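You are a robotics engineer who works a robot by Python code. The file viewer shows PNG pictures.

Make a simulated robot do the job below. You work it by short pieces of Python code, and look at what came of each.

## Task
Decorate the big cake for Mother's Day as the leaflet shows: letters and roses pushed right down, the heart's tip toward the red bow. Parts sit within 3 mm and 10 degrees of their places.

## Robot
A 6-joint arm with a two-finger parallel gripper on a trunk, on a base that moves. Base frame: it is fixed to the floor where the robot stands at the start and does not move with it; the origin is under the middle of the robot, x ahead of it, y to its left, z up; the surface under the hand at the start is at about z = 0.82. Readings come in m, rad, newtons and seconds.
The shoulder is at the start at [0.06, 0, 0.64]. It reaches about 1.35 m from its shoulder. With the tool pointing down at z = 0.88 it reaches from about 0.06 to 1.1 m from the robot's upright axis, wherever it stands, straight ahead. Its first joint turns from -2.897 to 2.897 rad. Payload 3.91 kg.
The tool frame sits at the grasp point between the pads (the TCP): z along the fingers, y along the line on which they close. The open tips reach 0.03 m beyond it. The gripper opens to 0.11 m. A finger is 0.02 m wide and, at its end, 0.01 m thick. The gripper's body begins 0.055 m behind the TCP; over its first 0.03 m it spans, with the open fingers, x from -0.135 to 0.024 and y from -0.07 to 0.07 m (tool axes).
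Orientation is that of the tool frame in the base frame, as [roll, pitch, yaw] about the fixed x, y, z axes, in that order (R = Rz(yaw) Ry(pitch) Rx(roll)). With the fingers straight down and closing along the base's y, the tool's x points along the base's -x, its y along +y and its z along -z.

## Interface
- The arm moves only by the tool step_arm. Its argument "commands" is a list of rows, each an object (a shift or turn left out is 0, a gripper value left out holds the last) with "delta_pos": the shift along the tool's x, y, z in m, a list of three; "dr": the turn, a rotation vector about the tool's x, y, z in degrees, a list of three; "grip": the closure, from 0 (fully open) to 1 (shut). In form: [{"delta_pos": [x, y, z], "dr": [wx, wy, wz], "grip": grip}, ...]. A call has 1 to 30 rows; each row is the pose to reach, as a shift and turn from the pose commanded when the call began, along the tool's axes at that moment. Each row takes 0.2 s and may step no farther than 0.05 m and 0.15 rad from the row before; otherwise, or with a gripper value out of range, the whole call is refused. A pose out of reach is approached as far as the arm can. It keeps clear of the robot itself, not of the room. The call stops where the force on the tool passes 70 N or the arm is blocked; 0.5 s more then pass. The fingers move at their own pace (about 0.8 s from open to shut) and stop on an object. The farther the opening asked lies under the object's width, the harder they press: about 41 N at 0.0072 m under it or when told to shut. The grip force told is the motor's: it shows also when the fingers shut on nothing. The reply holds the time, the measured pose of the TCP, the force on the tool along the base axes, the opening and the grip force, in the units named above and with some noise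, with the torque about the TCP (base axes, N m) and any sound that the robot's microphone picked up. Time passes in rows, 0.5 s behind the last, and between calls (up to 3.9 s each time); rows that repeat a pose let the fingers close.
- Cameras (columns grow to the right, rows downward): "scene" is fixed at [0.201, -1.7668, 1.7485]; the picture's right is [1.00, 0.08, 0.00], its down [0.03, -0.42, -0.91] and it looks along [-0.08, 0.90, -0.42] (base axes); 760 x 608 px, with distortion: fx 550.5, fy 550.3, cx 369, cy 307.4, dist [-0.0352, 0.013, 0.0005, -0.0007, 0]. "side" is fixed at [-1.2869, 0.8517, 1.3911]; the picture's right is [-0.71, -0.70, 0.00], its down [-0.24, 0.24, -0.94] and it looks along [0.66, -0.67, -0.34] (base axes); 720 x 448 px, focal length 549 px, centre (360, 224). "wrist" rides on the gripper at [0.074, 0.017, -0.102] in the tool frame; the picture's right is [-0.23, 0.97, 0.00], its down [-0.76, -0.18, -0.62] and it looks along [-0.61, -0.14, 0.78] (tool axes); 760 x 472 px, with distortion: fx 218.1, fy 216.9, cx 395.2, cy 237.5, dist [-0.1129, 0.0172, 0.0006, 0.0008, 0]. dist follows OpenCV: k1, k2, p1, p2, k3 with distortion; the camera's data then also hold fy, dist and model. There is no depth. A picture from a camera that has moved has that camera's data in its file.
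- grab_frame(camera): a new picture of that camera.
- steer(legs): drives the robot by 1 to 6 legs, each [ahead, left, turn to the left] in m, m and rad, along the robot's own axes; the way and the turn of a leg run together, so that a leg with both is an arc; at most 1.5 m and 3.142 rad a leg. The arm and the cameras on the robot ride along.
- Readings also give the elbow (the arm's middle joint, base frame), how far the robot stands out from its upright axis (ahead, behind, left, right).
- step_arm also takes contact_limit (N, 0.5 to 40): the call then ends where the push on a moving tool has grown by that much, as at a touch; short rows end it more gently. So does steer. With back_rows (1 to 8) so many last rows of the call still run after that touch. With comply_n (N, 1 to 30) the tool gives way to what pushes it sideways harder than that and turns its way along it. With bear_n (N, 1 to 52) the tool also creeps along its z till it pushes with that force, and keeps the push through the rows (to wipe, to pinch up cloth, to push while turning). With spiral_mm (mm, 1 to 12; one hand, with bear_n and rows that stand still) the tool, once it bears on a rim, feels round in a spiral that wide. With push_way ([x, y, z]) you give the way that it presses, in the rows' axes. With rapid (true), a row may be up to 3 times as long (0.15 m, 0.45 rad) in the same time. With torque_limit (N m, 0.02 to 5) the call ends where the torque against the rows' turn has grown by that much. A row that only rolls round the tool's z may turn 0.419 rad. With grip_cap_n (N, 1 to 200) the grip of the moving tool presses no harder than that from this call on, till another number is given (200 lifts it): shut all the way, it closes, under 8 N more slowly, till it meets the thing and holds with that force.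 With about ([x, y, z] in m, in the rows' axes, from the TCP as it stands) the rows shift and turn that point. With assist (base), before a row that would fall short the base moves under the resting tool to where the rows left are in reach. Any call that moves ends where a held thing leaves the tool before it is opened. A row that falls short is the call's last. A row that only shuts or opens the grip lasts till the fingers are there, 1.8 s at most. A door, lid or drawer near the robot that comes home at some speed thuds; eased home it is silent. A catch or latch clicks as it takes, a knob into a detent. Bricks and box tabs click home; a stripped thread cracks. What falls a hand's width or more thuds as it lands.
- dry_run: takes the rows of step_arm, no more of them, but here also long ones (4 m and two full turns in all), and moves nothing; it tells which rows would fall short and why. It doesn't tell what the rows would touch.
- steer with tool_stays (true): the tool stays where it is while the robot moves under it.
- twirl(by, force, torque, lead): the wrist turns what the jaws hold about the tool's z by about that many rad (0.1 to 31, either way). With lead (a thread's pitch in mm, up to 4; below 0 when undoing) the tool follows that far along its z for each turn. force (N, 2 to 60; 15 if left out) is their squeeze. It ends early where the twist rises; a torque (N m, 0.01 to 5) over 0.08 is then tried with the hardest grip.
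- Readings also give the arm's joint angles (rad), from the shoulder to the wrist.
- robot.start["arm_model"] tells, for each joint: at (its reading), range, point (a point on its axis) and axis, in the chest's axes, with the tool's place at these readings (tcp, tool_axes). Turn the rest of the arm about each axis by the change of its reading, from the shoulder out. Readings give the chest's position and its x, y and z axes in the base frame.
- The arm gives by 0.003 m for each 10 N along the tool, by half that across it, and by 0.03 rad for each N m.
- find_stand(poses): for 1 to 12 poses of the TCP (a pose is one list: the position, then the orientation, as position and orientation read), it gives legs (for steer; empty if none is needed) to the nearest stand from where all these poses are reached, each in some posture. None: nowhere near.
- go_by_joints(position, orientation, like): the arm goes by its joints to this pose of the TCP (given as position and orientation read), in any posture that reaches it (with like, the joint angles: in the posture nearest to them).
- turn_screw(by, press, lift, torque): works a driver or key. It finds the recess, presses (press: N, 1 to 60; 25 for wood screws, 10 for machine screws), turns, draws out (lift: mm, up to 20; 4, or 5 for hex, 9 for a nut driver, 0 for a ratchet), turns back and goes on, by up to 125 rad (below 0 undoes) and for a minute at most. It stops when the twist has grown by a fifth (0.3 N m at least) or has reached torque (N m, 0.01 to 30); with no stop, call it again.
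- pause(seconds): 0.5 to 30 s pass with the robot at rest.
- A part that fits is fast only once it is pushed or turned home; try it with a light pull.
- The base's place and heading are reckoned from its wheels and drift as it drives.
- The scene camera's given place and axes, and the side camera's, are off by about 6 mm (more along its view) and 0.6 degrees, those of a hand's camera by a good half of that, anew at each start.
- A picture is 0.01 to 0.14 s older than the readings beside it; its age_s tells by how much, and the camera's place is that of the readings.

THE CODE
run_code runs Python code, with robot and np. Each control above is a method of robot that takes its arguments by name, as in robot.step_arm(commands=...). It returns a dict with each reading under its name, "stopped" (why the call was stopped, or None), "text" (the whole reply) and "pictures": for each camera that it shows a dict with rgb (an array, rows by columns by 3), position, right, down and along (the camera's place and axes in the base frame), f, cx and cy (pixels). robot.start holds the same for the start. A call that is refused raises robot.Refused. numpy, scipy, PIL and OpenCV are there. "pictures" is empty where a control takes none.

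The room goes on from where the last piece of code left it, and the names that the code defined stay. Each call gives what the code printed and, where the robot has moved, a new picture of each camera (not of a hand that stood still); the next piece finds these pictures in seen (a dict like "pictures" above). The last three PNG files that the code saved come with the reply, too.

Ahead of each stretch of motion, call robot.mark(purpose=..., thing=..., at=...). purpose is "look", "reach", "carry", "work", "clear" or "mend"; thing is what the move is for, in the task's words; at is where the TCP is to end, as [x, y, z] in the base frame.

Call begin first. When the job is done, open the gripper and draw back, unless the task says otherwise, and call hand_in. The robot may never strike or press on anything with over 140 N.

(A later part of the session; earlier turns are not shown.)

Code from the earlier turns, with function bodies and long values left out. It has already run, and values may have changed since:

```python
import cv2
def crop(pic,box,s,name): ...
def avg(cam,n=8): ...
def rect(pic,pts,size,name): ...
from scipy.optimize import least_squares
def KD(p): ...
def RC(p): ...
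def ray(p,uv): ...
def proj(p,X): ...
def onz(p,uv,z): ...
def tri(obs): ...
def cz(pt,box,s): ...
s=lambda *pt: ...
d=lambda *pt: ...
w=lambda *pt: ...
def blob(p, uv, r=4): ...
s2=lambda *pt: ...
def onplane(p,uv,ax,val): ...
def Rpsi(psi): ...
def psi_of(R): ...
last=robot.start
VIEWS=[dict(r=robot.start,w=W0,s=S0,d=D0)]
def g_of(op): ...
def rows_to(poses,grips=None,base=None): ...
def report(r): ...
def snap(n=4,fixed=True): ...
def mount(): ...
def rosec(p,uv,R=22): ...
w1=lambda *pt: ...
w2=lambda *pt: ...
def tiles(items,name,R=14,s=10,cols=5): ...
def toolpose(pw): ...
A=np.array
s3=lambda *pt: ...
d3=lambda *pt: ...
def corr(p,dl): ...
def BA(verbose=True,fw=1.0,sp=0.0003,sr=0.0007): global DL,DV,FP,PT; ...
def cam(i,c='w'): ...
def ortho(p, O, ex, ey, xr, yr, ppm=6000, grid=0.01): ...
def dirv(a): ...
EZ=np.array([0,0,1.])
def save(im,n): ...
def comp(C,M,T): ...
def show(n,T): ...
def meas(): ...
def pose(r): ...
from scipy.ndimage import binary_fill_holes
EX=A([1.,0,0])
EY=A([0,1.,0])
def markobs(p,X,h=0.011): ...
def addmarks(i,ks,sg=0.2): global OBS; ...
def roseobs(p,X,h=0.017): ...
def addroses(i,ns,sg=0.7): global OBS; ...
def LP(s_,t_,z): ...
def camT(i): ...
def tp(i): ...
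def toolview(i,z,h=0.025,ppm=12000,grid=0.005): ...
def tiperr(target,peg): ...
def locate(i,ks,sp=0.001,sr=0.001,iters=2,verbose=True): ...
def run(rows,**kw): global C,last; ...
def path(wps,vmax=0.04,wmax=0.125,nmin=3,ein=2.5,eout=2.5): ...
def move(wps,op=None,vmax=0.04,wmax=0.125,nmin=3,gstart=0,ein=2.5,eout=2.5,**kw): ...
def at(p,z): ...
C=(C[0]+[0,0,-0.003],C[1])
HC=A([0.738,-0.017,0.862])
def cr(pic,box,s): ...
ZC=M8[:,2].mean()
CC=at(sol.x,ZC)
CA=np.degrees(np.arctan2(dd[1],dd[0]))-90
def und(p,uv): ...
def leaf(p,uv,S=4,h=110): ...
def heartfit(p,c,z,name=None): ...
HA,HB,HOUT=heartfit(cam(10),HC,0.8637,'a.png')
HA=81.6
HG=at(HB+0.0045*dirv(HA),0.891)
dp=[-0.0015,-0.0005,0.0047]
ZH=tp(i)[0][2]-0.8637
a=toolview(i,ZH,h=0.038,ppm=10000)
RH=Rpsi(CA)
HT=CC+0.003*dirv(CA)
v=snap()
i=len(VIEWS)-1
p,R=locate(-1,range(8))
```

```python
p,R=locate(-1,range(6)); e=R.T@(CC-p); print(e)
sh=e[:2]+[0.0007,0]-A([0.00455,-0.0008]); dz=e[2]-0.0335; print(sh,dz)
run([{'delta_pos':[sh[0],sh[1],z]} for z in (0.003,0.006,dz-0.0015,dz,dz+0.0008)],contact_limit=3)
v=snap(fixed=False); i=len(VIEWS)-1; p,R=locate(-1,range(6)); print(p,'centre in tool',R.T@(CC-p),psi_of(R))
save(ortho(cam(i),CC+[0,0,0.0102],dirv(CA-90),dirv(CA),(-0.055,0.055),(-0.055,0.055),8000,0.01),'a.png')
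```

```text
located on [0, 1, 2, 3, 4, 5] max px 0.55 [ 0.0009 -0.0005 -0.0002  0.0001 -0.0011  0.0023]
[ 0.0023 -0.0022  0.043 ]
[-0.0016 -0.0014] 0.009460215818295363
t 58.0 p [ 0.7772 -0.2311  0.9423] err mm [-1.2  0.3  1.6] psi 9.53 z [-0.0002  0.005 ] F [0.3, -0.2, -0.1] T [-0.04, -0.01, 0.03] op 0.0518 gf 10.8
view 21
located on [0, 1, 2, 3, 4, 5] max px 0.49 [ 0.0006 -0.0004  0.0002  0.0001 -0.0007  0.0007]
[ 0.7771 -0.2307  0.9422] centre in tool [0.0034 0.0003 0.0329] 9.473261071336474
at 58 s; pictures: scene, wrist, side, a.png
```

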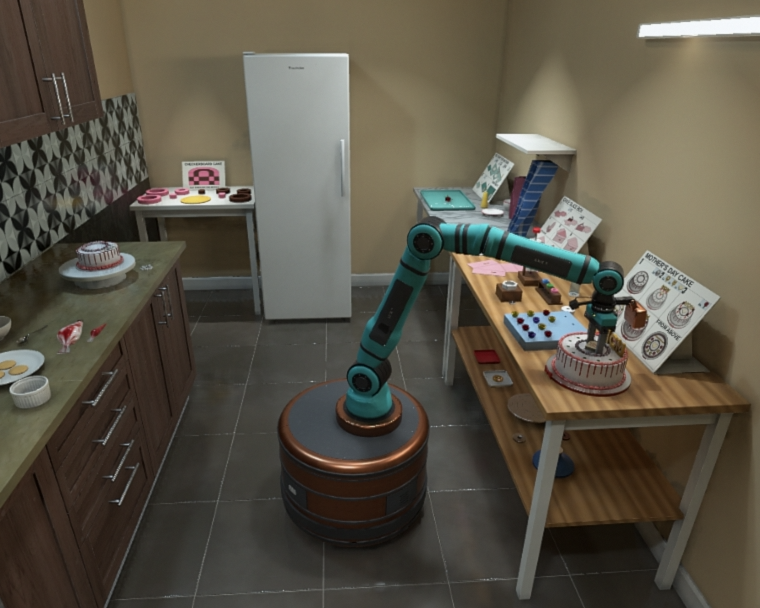

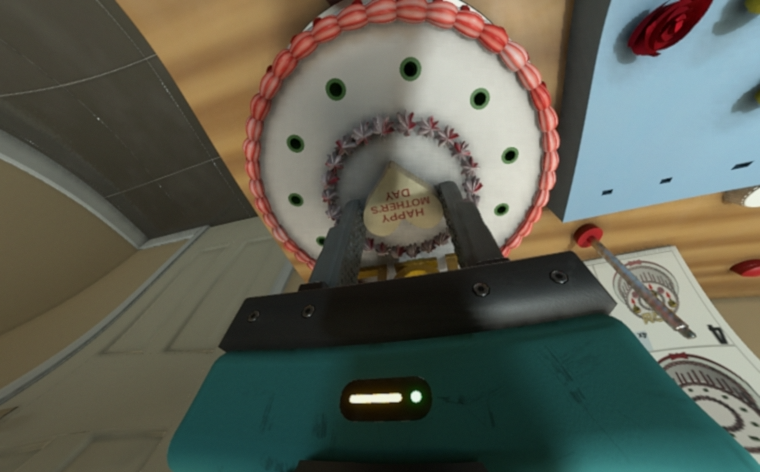

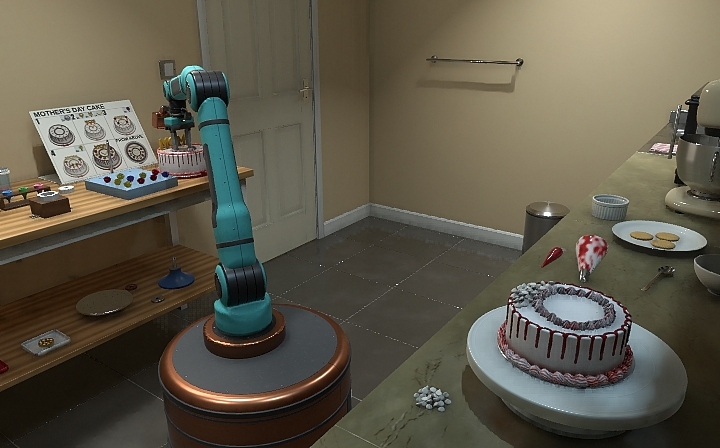

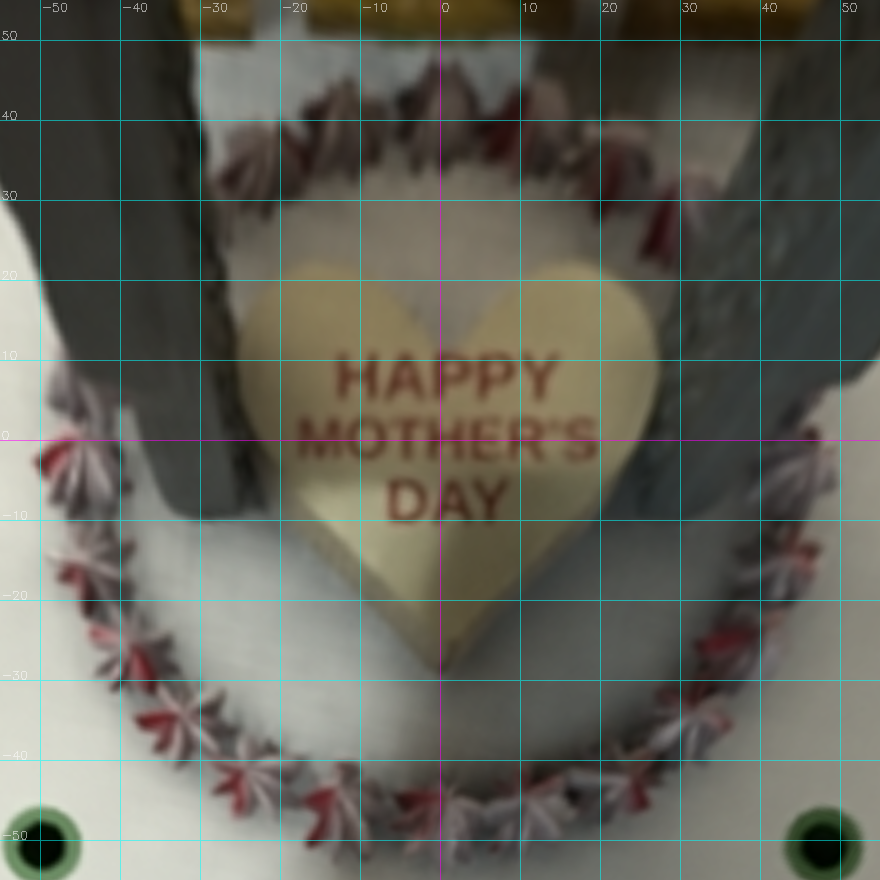

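```python
robot.mark(purpose='clear',thing='heart',at=at(HT,0.98).tolist())
dp=[-0.0004,0.0005,0.0006]
run([{'delta_pos':dp},{'delta_pos':dp,'grip':g_of(0.059)}])
v=snap(fixed=False); i=len(VIEWS)-1; p,R=locate(-1,range(6)); print(p,'centre in tool',R.T@(CC-p),psi_of(R))
save(ortho(cam(i),CC+[0,0,0.0102],dirv(CA-90),dirv(CA),(-0.055,0.055),(-0.055,0.055),8000,0.01),'a.png')
def section(i,azs,rr,c0=None):
    c0=CC if c0 is None else c0
    return np.mean([ortho(cam(i),c0,dirv(a),EZ,rr,(-0.002,0.016),12000,0.005).astype(float) for a in azs],0).astype(np.uint8)
rows=[]
for i in (11,13,15,20):
    d_=CC-cam(i)['position']; a0=np.degrees(np.arctan2(d_[1],d_[0])); print(i,a0,d_)
rows=[np.hstack([section(11,np.arange(140,170,1.),(0.035,0.06)),section(11,np.arange(160,180,1.),(0.085,0.11)),section(11,np.arange(-80,-50,1.),(0.035,0.06)),section(11,np.arange(-80,-50,1.),(0.085,0.11))]),
np.hstack([section(7,np.arange(110,150,1.),(0.035,0.06)),section(7,np.arange(100,140,1.),(0.085,0.11)),section(20,np.arange(170,210,1.),(0.035,0.06)),section(20,np.arange(170,210,1.),(0.085,0.11))])]
save(np.vstack(rows),'b.png')
ims=[]
for n in ('R1','R2','R3','R4','Y1','Y3'):
    c=cam(0,'d'); ims.append(ortho(c,at(PT[n],0.8535),c['right'],EZ,(-0.02,0.02),(-0.008,0.032),6000,0.005))
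ims2=[]
for n in ('R1','R2','R3','R4','Y1','Y3'):
    c=cam(0,'s'); ims2.append(ortho(c,at(PT[n],0.8535),dirv(-13),EZ,(-0.02,0.02),(-0.008,0.032),6000,0.005))
save(np.vstack([np.hstack(ims),np.hstack(ims2)]),'c.png')
```

```text
t 58.7 p [ 0.7788 -0.2323  0.9418] err mm [ 0.  -1.5  1.7] psi 9.52 z [-0.0021  0.0041] F [-2.0, 0.5, 1.5] T [-0.01, -0.03, -0.02] op 0.0585 gf 0.0
view 22
located on [0, 1, 2, 3, 4, 5] max px 0.52 [ 0.0025 -0.0013 -0.0014  0.0001 -0.0006  0.0007]
[ 0.7776 -0.23    0.942 ] centre in tool [ 0.004  -0.0003  0.0327] 9.463974302702674
11 123.30498654291289 [-0.0695  0.1057 -0.1707]
13 123.19690419197191 [-0.0688  0.1051 -0.1391]
15 159.93188748081917 [-0.0569  0.0208 -0.1749]
20 -2.153796244549252 [ 0.0713 -0.0027 -0.1402]
at 59 s; pictures: scene, wrist, side, a.png, b.png, c.png
```

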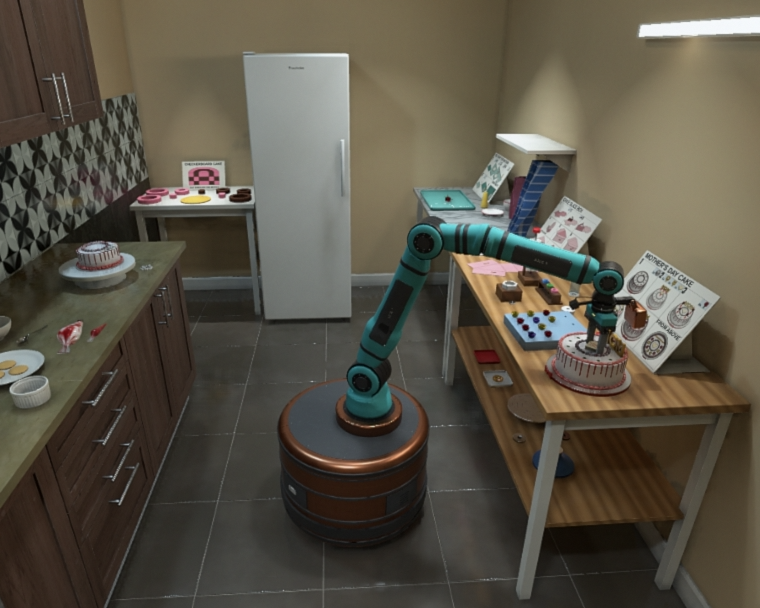

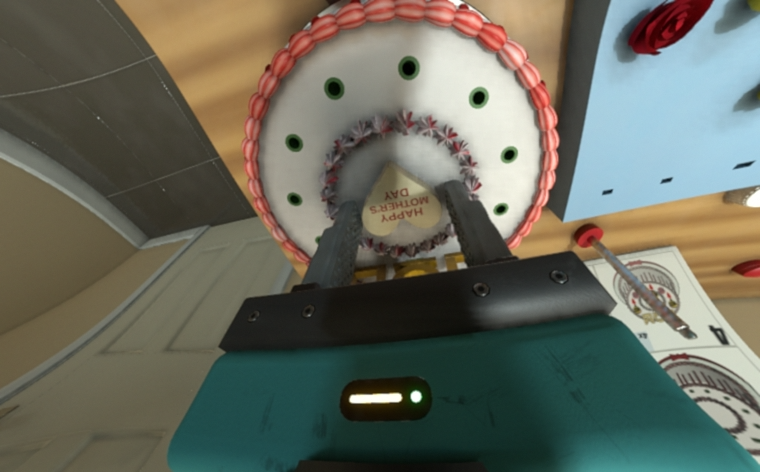

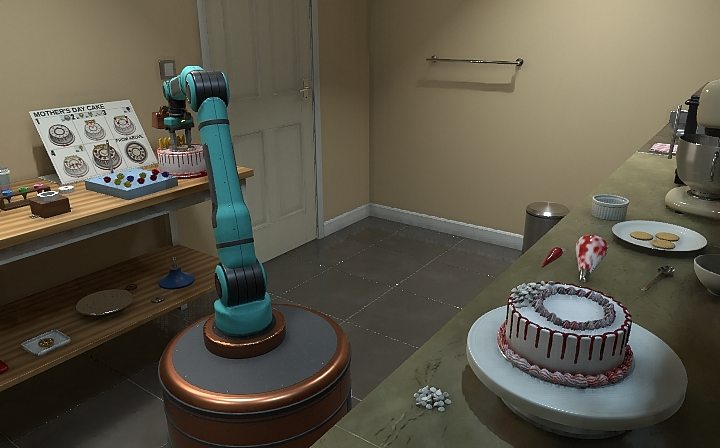

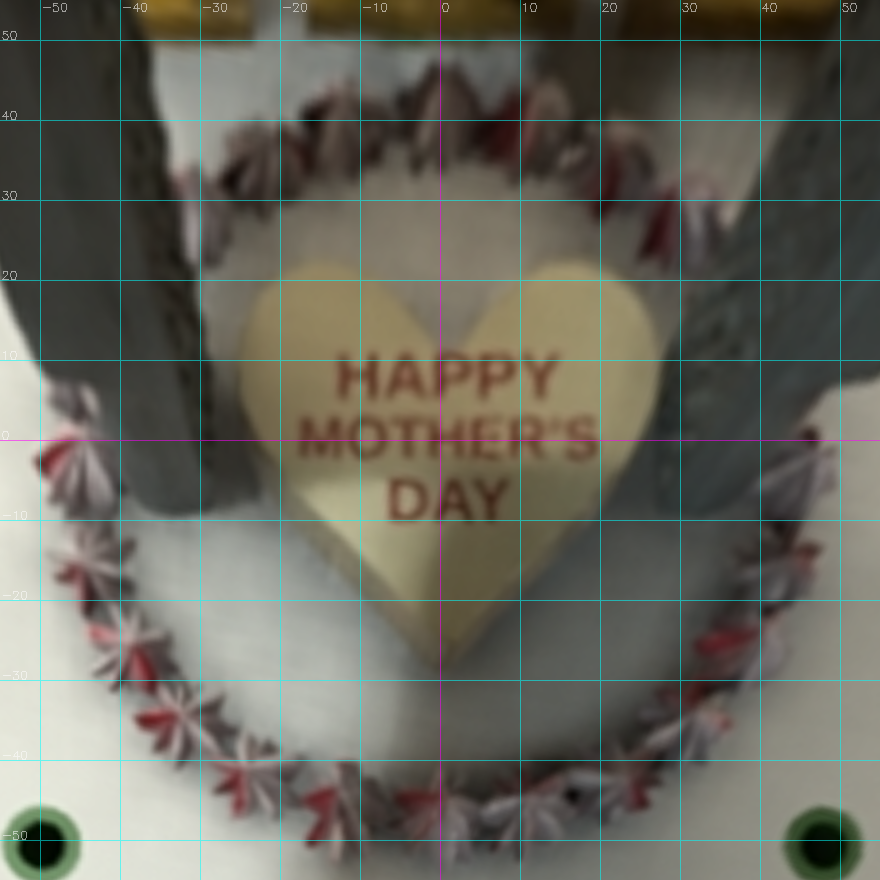

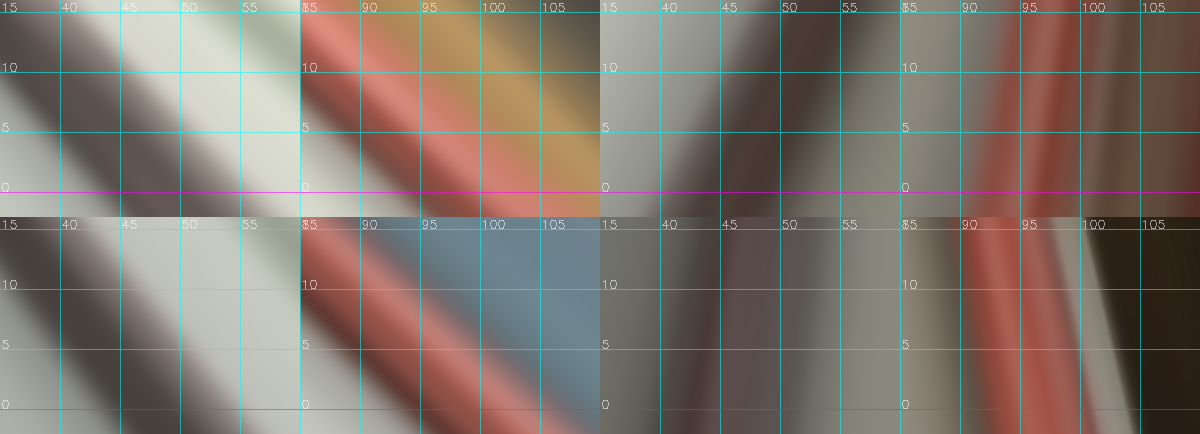

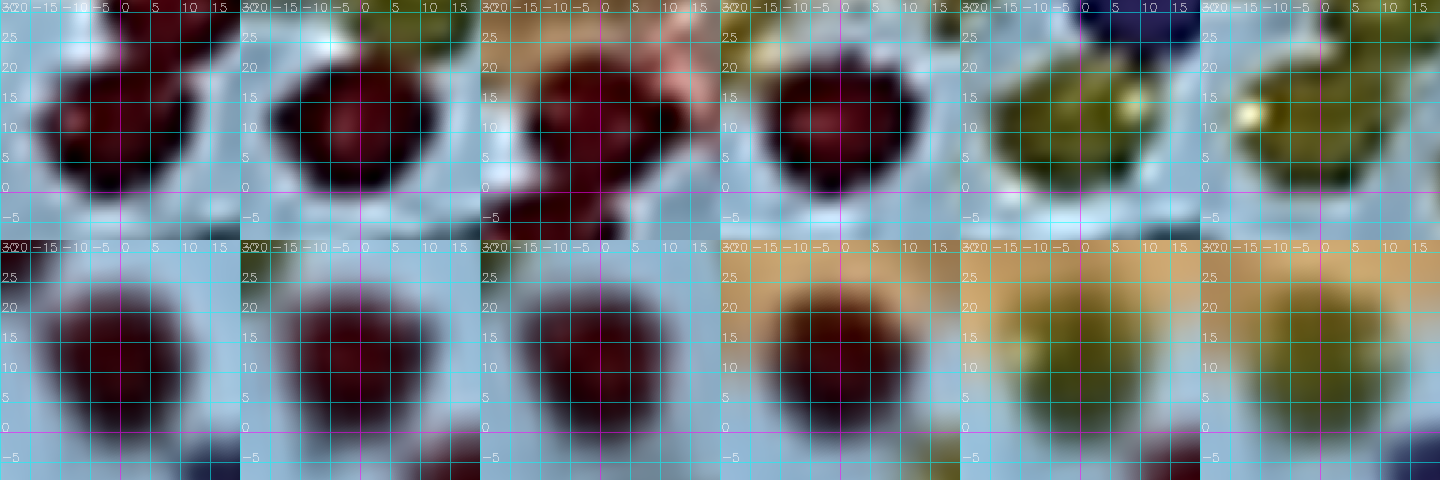

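```python
GR={'P1':(0,0),'R1':(0,1),'R2':(0,2),'Y1':(0,3),'R3':(1,0),'Y2':(1,1),'P2':(1,2),'Y3':(1,3),'Y4':(2,2),'R4':(2,3)}
def gp(x,ij): return at(x,0.8535)+ij[0]*x[3]*dirv(x[2])+ij[1]*x[4]*dirv(x[2]+90)
sol=least_squares(lambda x:np.concatenate([(gp(x,ij)-PT[n])[:2] for n,ij in GR.items()]),[0.62,-0.07,11.4,0.06,0.053]); print(sol.x,(sol.fun*1000).round(1))
RP={n:gp(sol.x,ij) for n,ij in GR.items()}
ZT=0.8535; ZG=ZT+0.0375
C=(C[0]+[-0.0004,0,0.0012],C[1])
def reach_rose(n,psi,what,op=0.04,gstart=4):
    T=at(RP[n],ZG); p0=C[0]; a0=psi_of(C[1])
    robot.mark(purpose='reach',thing=what,at=T.tolist())
    mid=at(0.5*p0+0.5*T,0.992)
    move([(at(p0,0.985),C[1]),(mid,Rpsi((a0+psi)/2)),(at(T,0.935),Rpsi(psi)),(T,Rpsi(psi))],op=op,gstart=gstart,ein=4,eout=7)
    v=snap(); i=len(VIEWS)-1; p,R=tp(i); zc=p[2]-0.8652
    o=roseobs(camT(i),A([0,0,zc]),0.017); x=onz(camT(i),o[0],zc); print('rose in tool',x,'dia',o[2],'by grid',R.T@(at(RP[n],0.8652)-p))
    return i,zc
i,zc=reach_rose('R3',60,'red rose')
save(toolview(i,zc,h=0.035),'a.png'); crop(VIEWS[i]['d'],(100,110,220,205),10,'c.png')
```

```text
[ 0.6217 -0.0696 11.2177  0.0597  0.0534] [-0.4 -0.1  0.3 -0.3 -0.5  0.7  0.2 -0.1  0.2  0.4  0.2 -0.  -0.  -0.8  0.4  0.3  0.5 -0.  -0.8 -0. ]
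t 62.9 p [ 0.6794 -0.0587  0.8915] err mm [-0.8 -0.7  0.5] psi 59.90 z [-0.0007 -0.0037] F [-0.7, 0.1, 0.5] T [-0.04, 0.0, 0.06] op 0.0407 gf 0.1
view 23
rose in tool [-0.0003 -0.0003  0.0267] dia 27.078278915434886 by grid [-0.0011 -0.0008  0.0267]
at 63 s; pictures: scene, wrist, side, a.png, c.png
```

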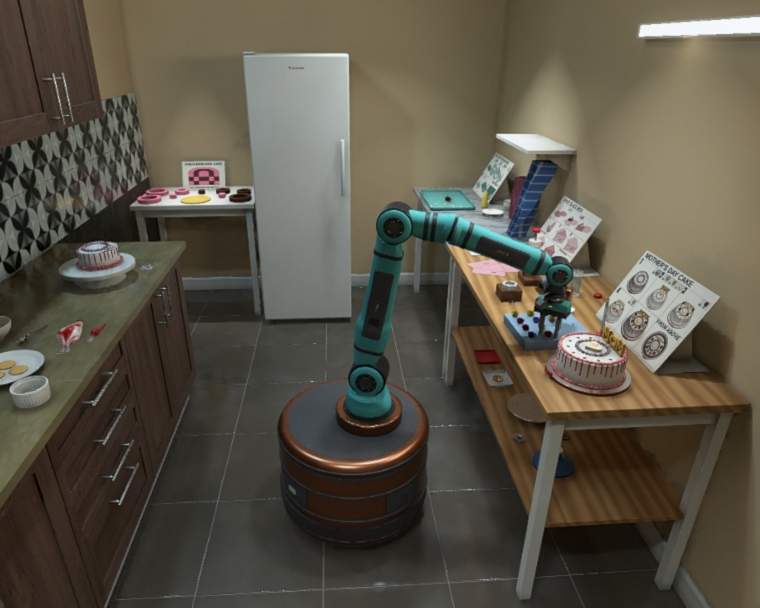

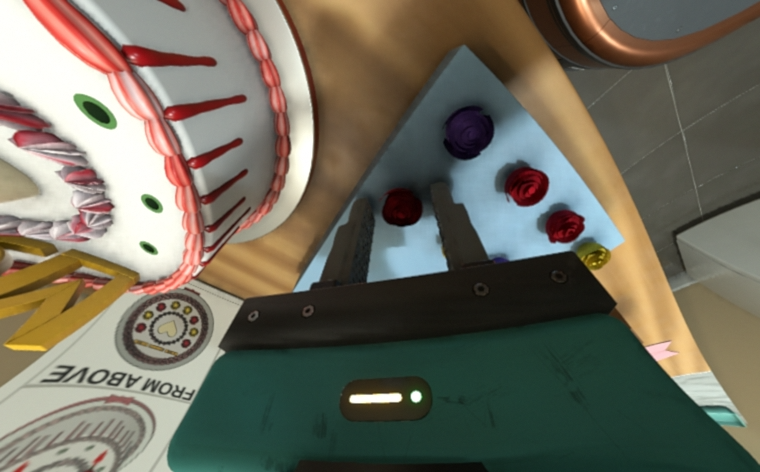

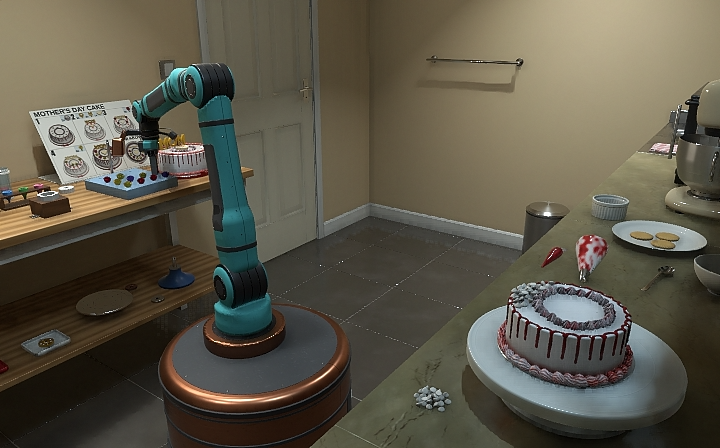

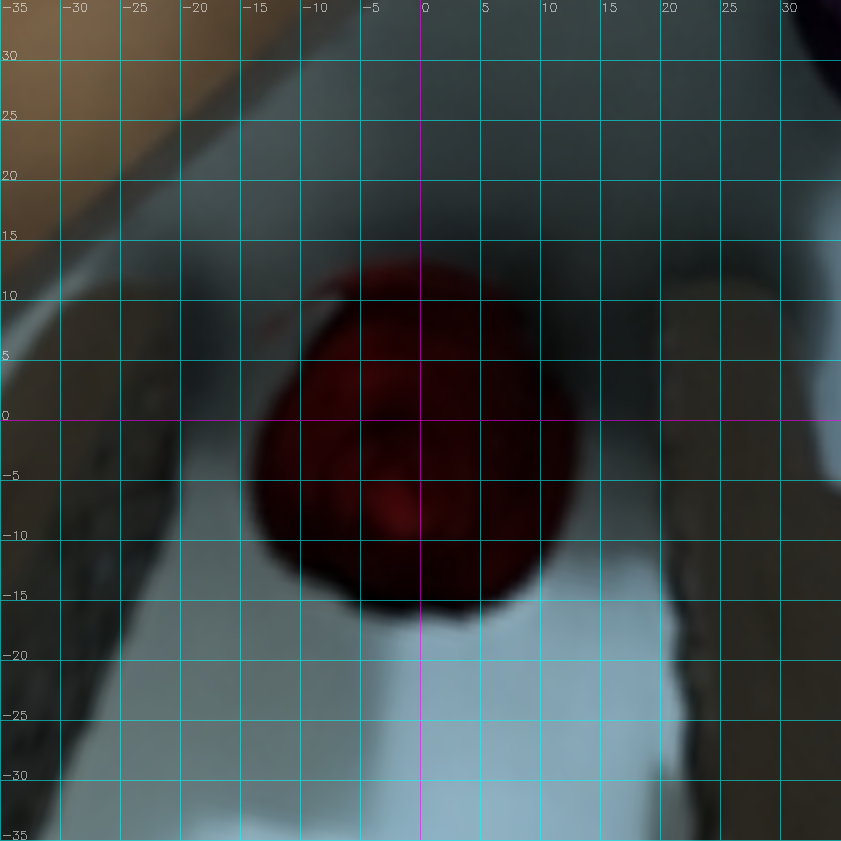

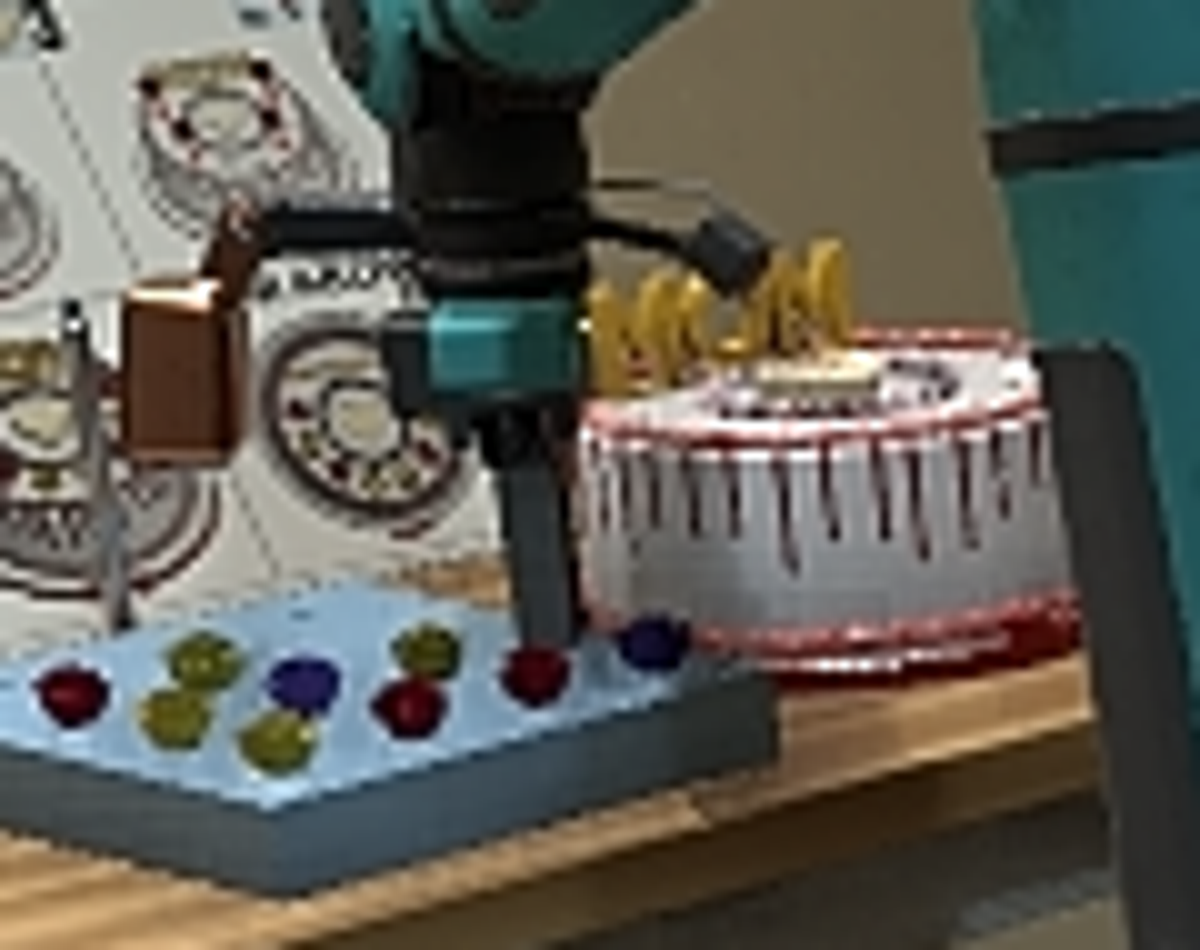

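```python
run([{'grip':1.0}],grip_cap_n=12)
v=snap(fixed=False); i0=len(VIEWS)-1
assert 0.018<last['opening']<0.03
T=PT['m5']
robot.mark(purpose='carry',thing='red rose',at=at(T,0.947).tolist())
move([(at(C[0],0.94),C[1])],vmax=0.018)
v=snap(); i=len(VIEWS)-1
save(np.hstack([toolview(i0,zc,ppm=10000),toolview(i,zc,ppm=10000),toolview(i,tp(i)[0][2]-ZT,ppm=10000)]),'a.png')
p,R=tp(i); show('0',tp(i0)); show('1',tp(i)); print(R.T@(RP['R3']-p))
save(np.hstack([ortho(cam(i,'d'),p,dirv(-115),EZ,(-0.04,0.04),(-0.1,0.01),7000),ortho(cam(i,'s'),p,dirv(-15),EZ,(-0.04,0.04),(-0.1,0.01),7000)]),'b.png')
```

```text
t 64.3 p [ 0.6805 -0.0596  0.8905] err mm [ 0.3 -1.6 -0.5] psi 59.94 z [-0.0058 -0.0011] F [-0.2, -0.5, 0.4] T [0.01, 0.01, -0.03] op 0.0275 gf 7.5
   > mean force: [0.0, 0.2, 0.14]
view 24
t 65.7 p [ 0.68   -0.0583  0.9394] err mm [-0.2 -0.3 -0.6] psi 59.97 z [-0.0041 -0.0012] F [0.3, -0.2, -0.2] T [0.01, -0.01, 0.0] op 0.0275 gf 7.9
view 25
0 [ 0.6802 -0.0597  0.8907] psi 59.94 z [-0.0058 -0.0011]
1 [ 0.6804 -0.0581  0.9394] psi 59.97 z [-0.0041 -0.0012]
[-0.0003 -0.      0.0859]
at 66 s; pictures: scene, wrist, side, a.png, b.png
```

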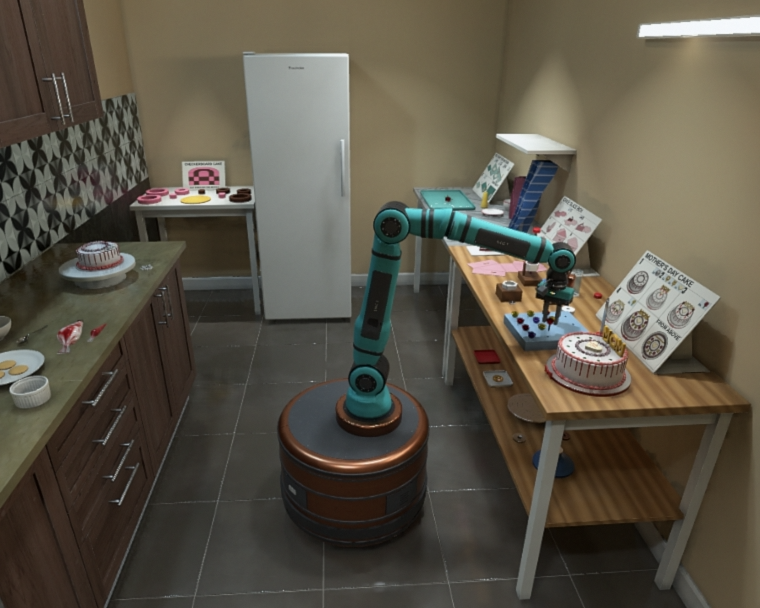

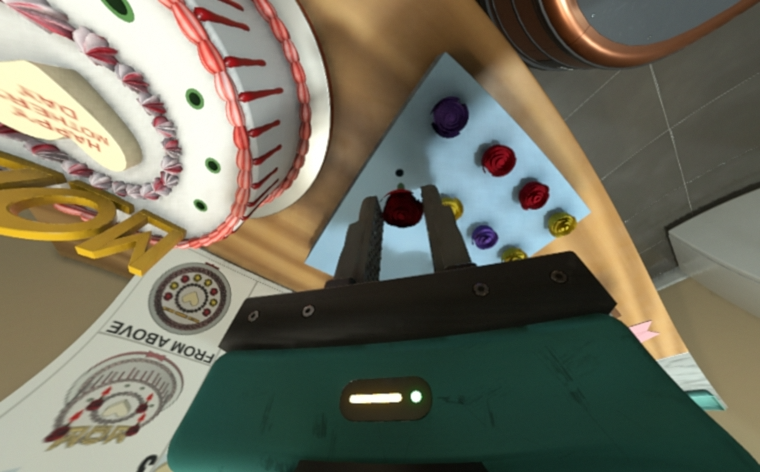

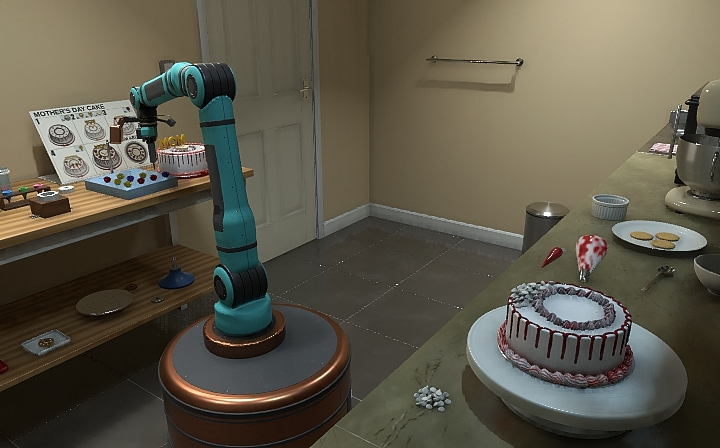

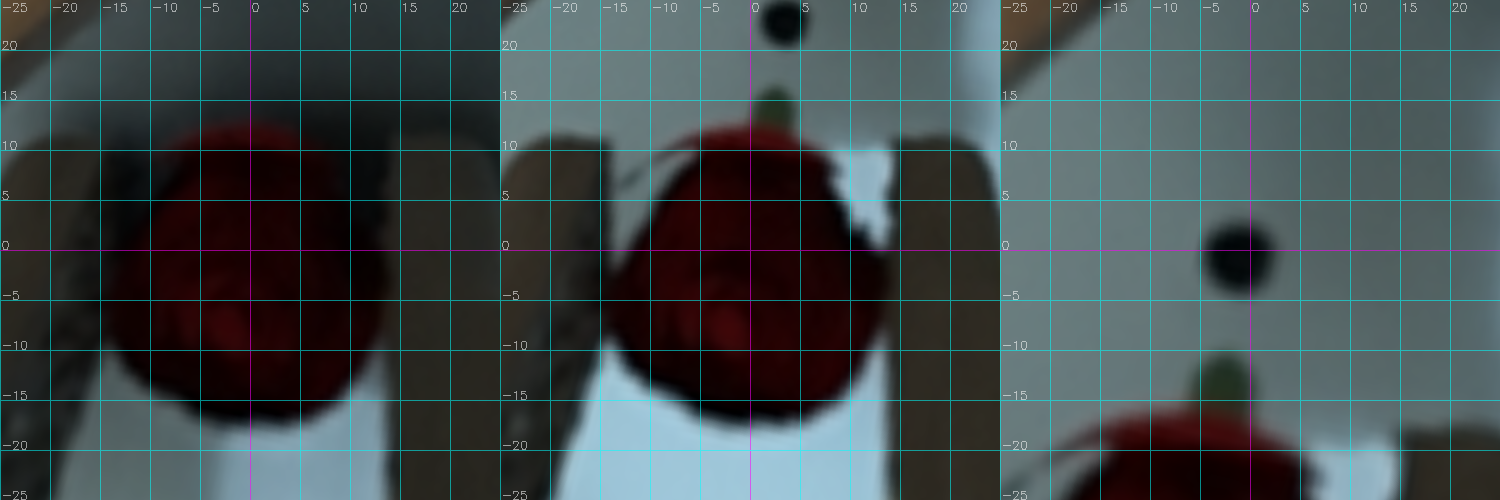

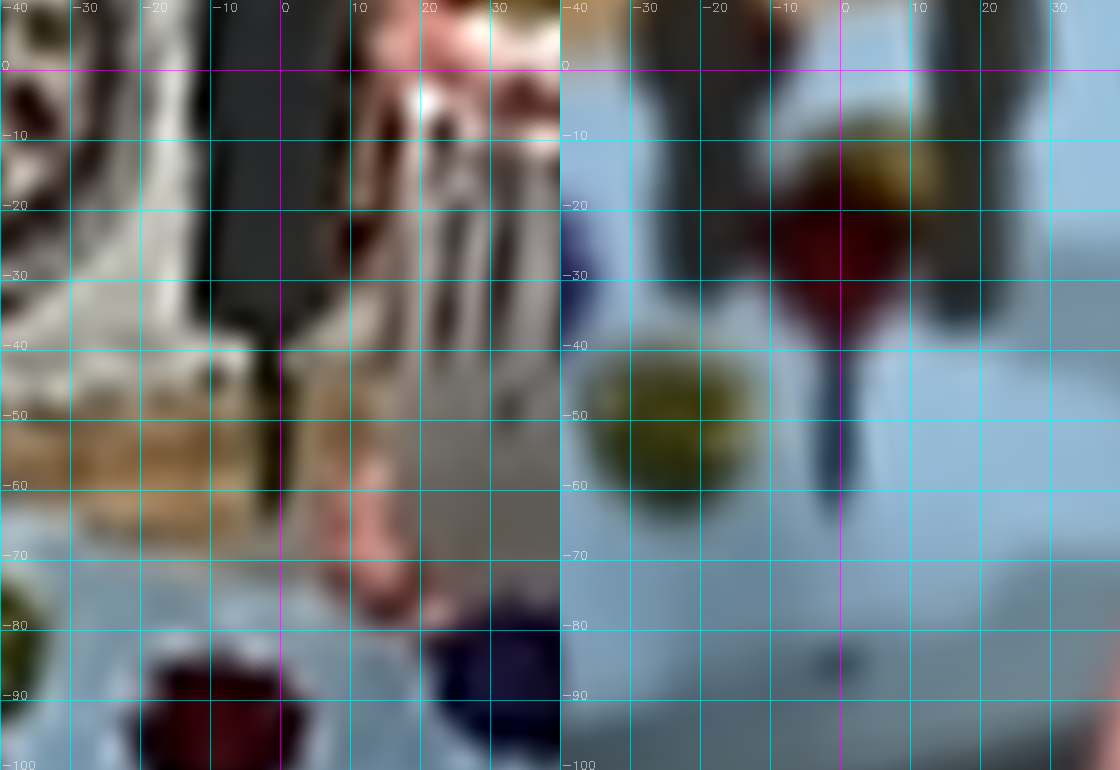

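```python
def hover_rose(k,ks,lift=True,zb=0.0375,stem=(-0.001,-0.0006)):
    T=PT['m%d'%k]; R=C[1]; Tc=T-R@A([stem[0],stem[1],0]); p0=C[0]
    robot.mark(purpose='carry',thing=WHAT,at=at(T,ZC+zb).tolist())
    zt=ZC+zb+0.026
    wps=([(at(p0,p0[2]+0.045),R)] if lift else [])
    d_=(Tc-p0)[:2]; L=np.linalg.norm(d_)
    wps+=[(at(p0[:2]+d_*min(0.5,max(0.05,L-0.19)/L),zt+0.034),R),(at(Tc,zt+0.032),R),(at(Tc,zt+0.007),R)]
    move(wps,ein=5 if lift else 2.5,eout=6)
    return look_rose(k,ks,zb)
def look_rose(k,ks,zb):
    T=PT['m%d'%k]
    v=snap(); i=len(VIEWS)-1; p,R=locate(-1,ks); e=R.T@(T-p); print(p,'hole in tool',e)
    save(np.hstack([toolview(i,zb-0.0117,0.02),toolview(i,zb+0.026,0.02),toolview(i,e[2],0.02)]),'a.png')
    return e
WHAT='red rose'
e=hover_rose(5,range(8),lift=False)
```

```text
t 69.1 p [ 0.7328 -0.2921  0.9791] err mm [-0.1 -0.4 -0.7] psi 59.89 z [-0.0037  0.002 ] F [-0.3, 0.1, -0.5] T [0.01, -0.02, 0.03] op 0.0275 gf 8.0
view 26
located on [2, 3, 4, 7] max px 0.10 [-0.0005 -0.0003  0.0009  0.     -0.0002 -0.0003]
[ 0.7333 -0.2921  0.9786] hole in tool [-0.0012 -0.0003  0.0693]
at 69 s; pictures: scene, wrist, side, a.png
```

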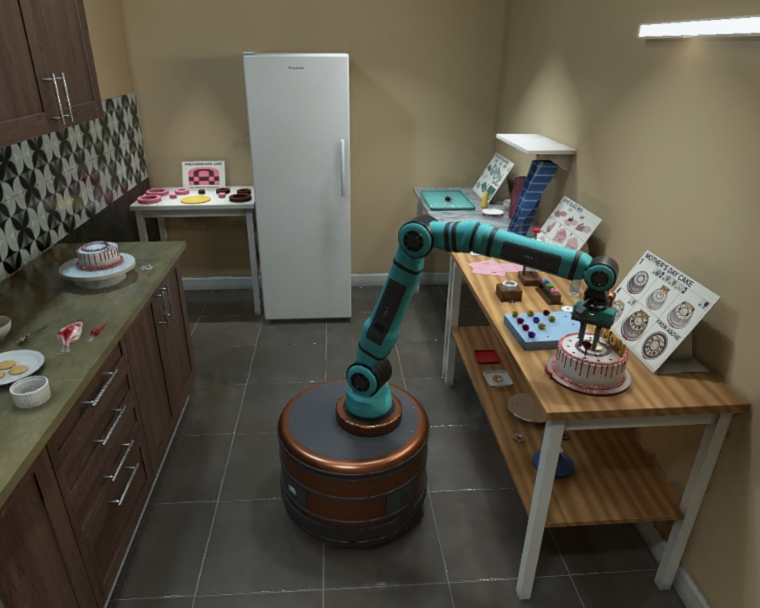

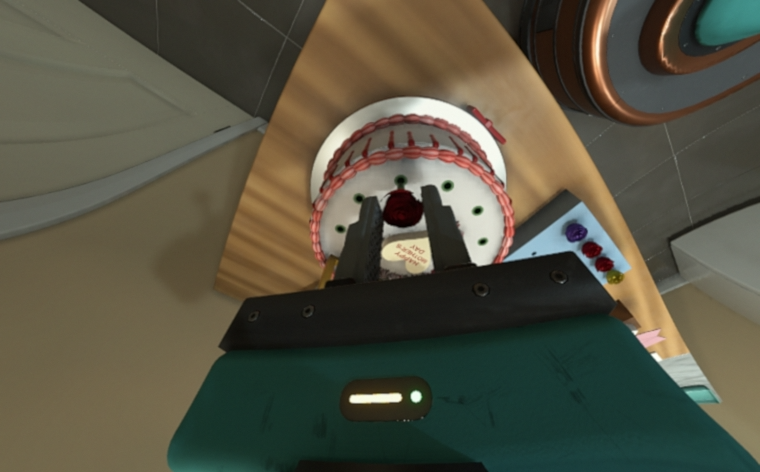

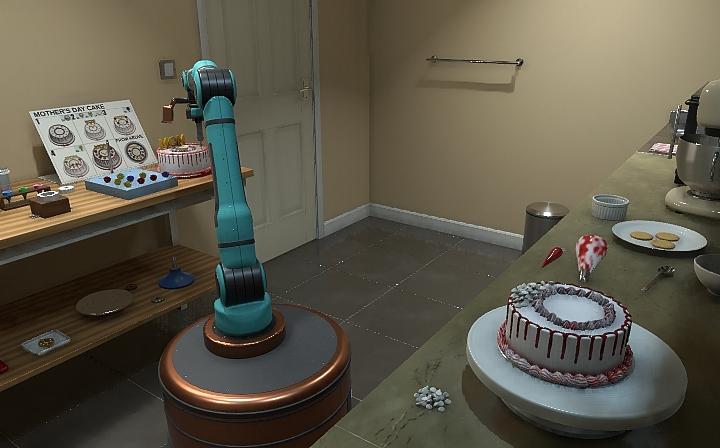

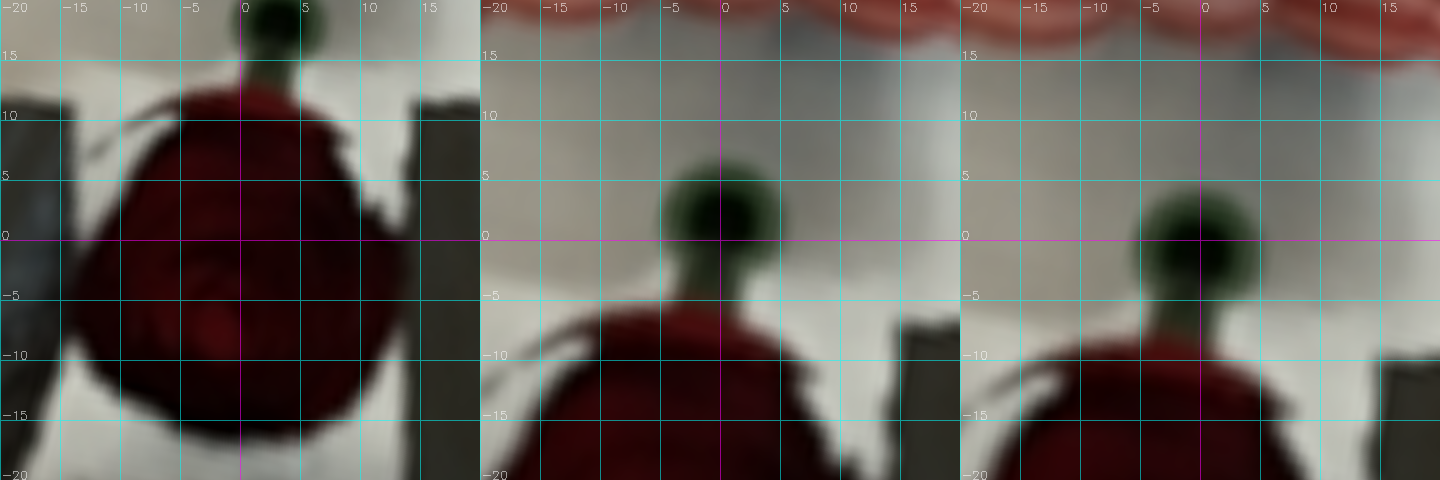

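```python
def push_rose(k,ks,e,stem,zb,over=0.0035):
    T=PT['m%d'%k]
    robot.mark(purpose='work',thing=WHAT,at=at(T,ZC+zb).tolist())
    sh=(e[:2]-A(stem))*0.9; dz=e[2]-zb
    zs=[0.002,0.005,0.008,0.012,0.017,0.022,dz-0.005,dz-0.002,dz+0.001,dz+over]
    i0=len(VIEWS)-1
    run([{'delta_pos':[sh[0],sh[1],z]} for z in zs],contact_limit=8)
    v=snap(); i=len(VIEWS)-1; p,R=locate(-1,ks,sp=0.002); e2=R.T@(T-p); print(p,'hole in tool',e2)
    save(np.hstack([toolview(i0,zb-0.0117,0.025),toolview(i,zb-0.0117,0.025)]),'a.png')
    save(np.hstack([cr(v['s'],(545,310,640,385),8),cr(v['d'],(145,115,225,190),8)]),'b.png')
    return e2
e2=push_rose(5,[2,3,4,6,7],e,(-0.0013,-0.0006),0.0375)
```

```text
t 71.3 p [ 0.7326 -0.2918  0.9463] err mm [ 0.  -0.2  1.8] psi 59.83 z [0.0011 0.0008] F [2.8, -3.9, 6.8] T [-0.05, -0.07, 0.0] op 0.0275 gf 7.7
view 27
located on [3, 7] max px 0.17 [ 0.0009 -0.0001 -0.001  -0.0001  0.     -0.0011]
[ 0.7317 -0.2919  0.9465] hole in tool [-0.0018 -0.0014  0.0372]
at 72 s; pictures: scene, wrist, side, a.png, b.png
```

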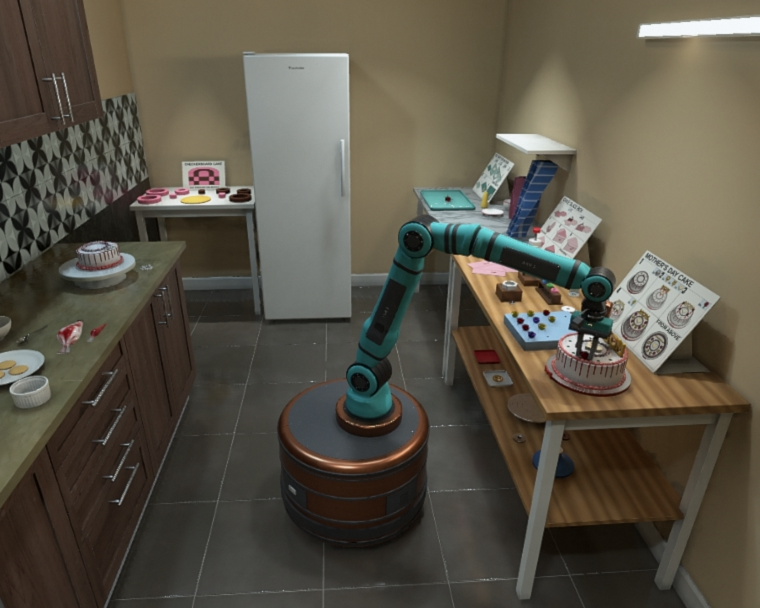

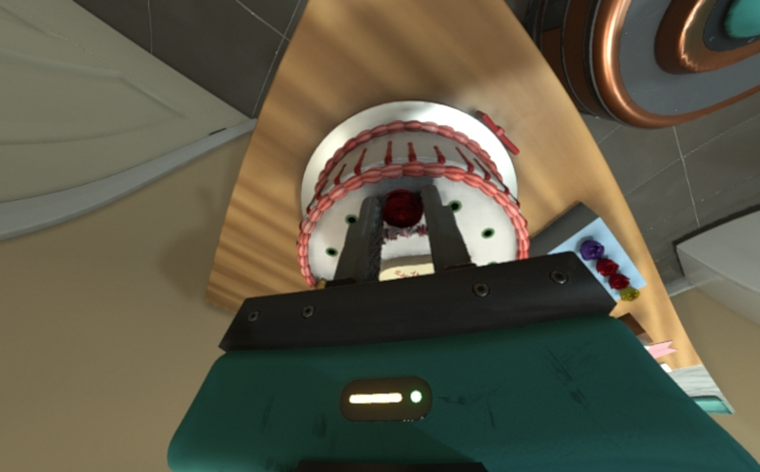

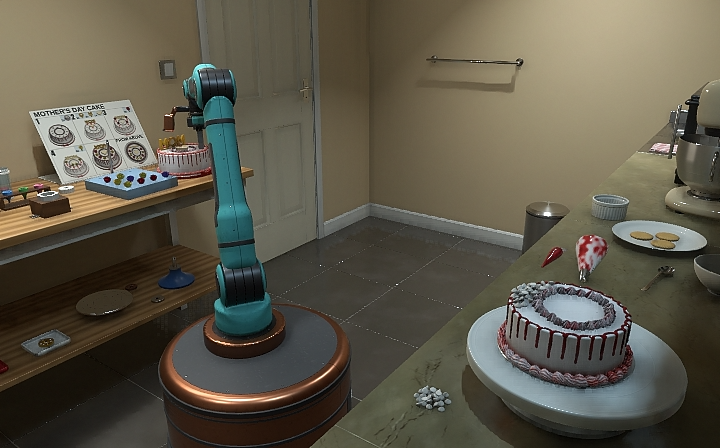

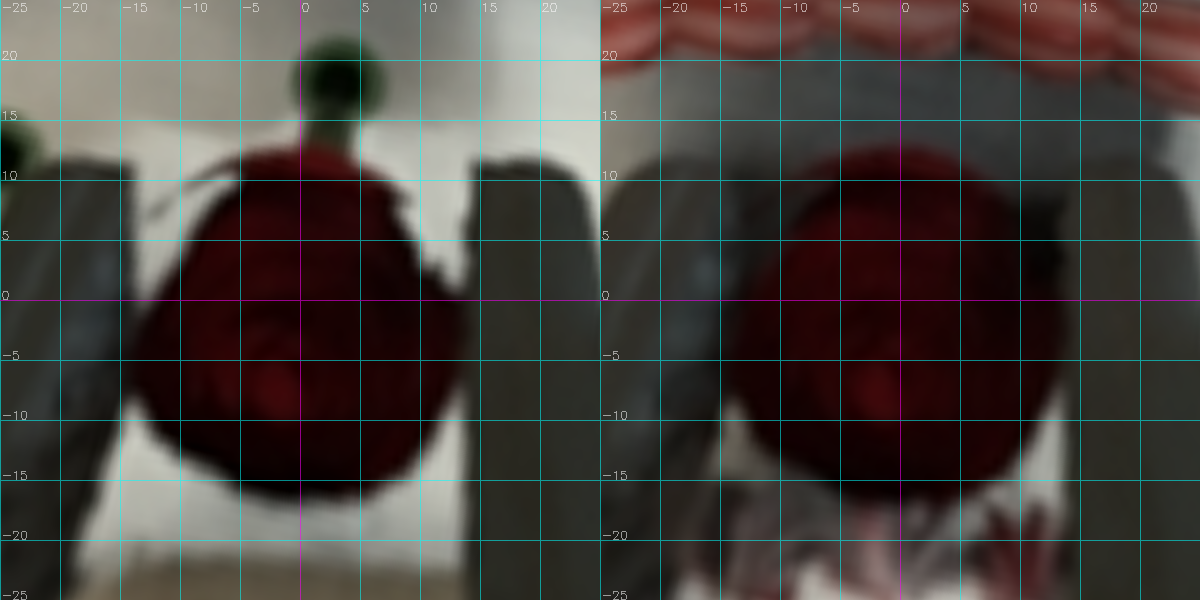

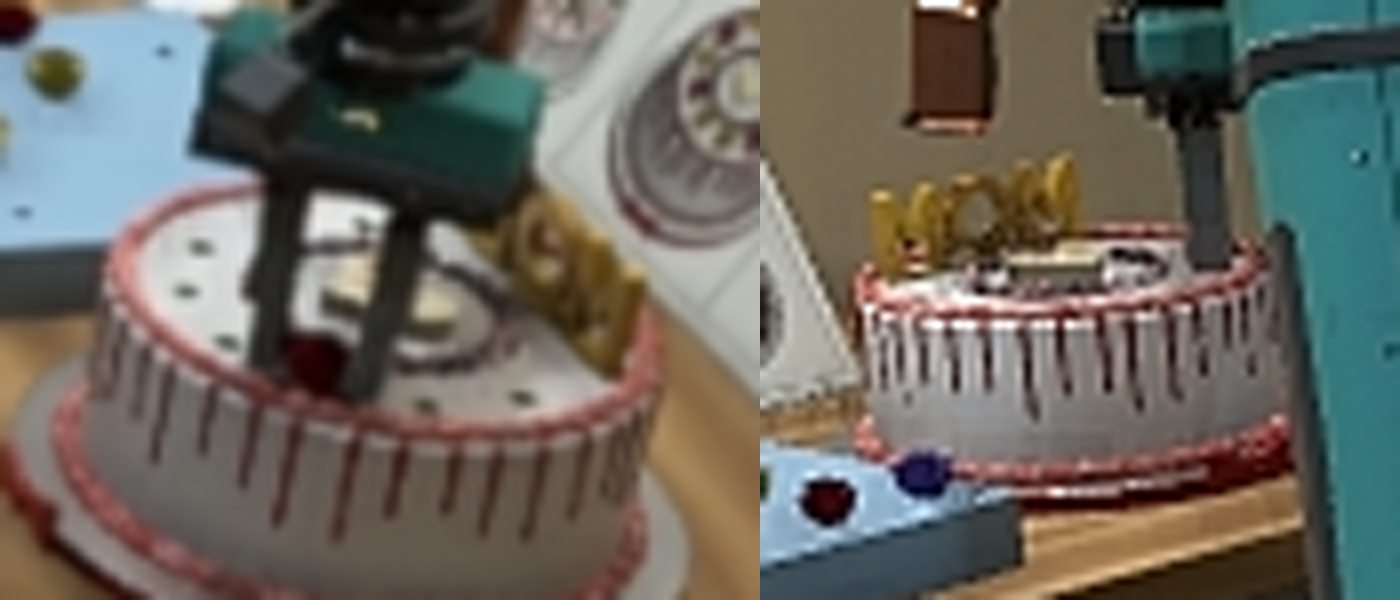

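```python
def release(up=0.002,op=0.035):
    robot.mark(purpose='clear',thing=WHAT,at=at(C[0],0.985).tolist())
    run([{'delta_pos':[0,0,-up]},{'delta_pos':[0,0,-up],'grip':g_of(op)}])
release()
ZG=ZT+0.0405
i,zc=reach_rose('R1',32,'red rose')
save(toolview(i,zc,h=0.035),'a.png'); crop(VIEWS[i]['s'],(495,295,645,400),8,'c.png')
```

```text
t 72.4 p [ 0.7311 -0.2916  0.9465] err mm [-1.5  0.  -0. ] psi 59.87 z [-0.0031 -0.0014] F [0.3, 0.2, -0.2] T [0.02, 0.0, 0.0] op 0.0347 gf 0.1
t 76.7 p [ 0.6105 -0.0175  0.8922] err mm [-0.8 -0.3 -1.8] psi 31.94 z [-0.0034 -0.0002] F [0.6, -0.6, -0.9] T [0.0, 0.02, 0.04] op 0.0397 gf 0.0
view 28
rose in tool [-0.0006  0.0002  0.0277] dia 27.203066433769493 by grid [-0.0008 -0.      0.0276]
at 77 s; pictures: scene, wrist, side, a.png, c.png
```

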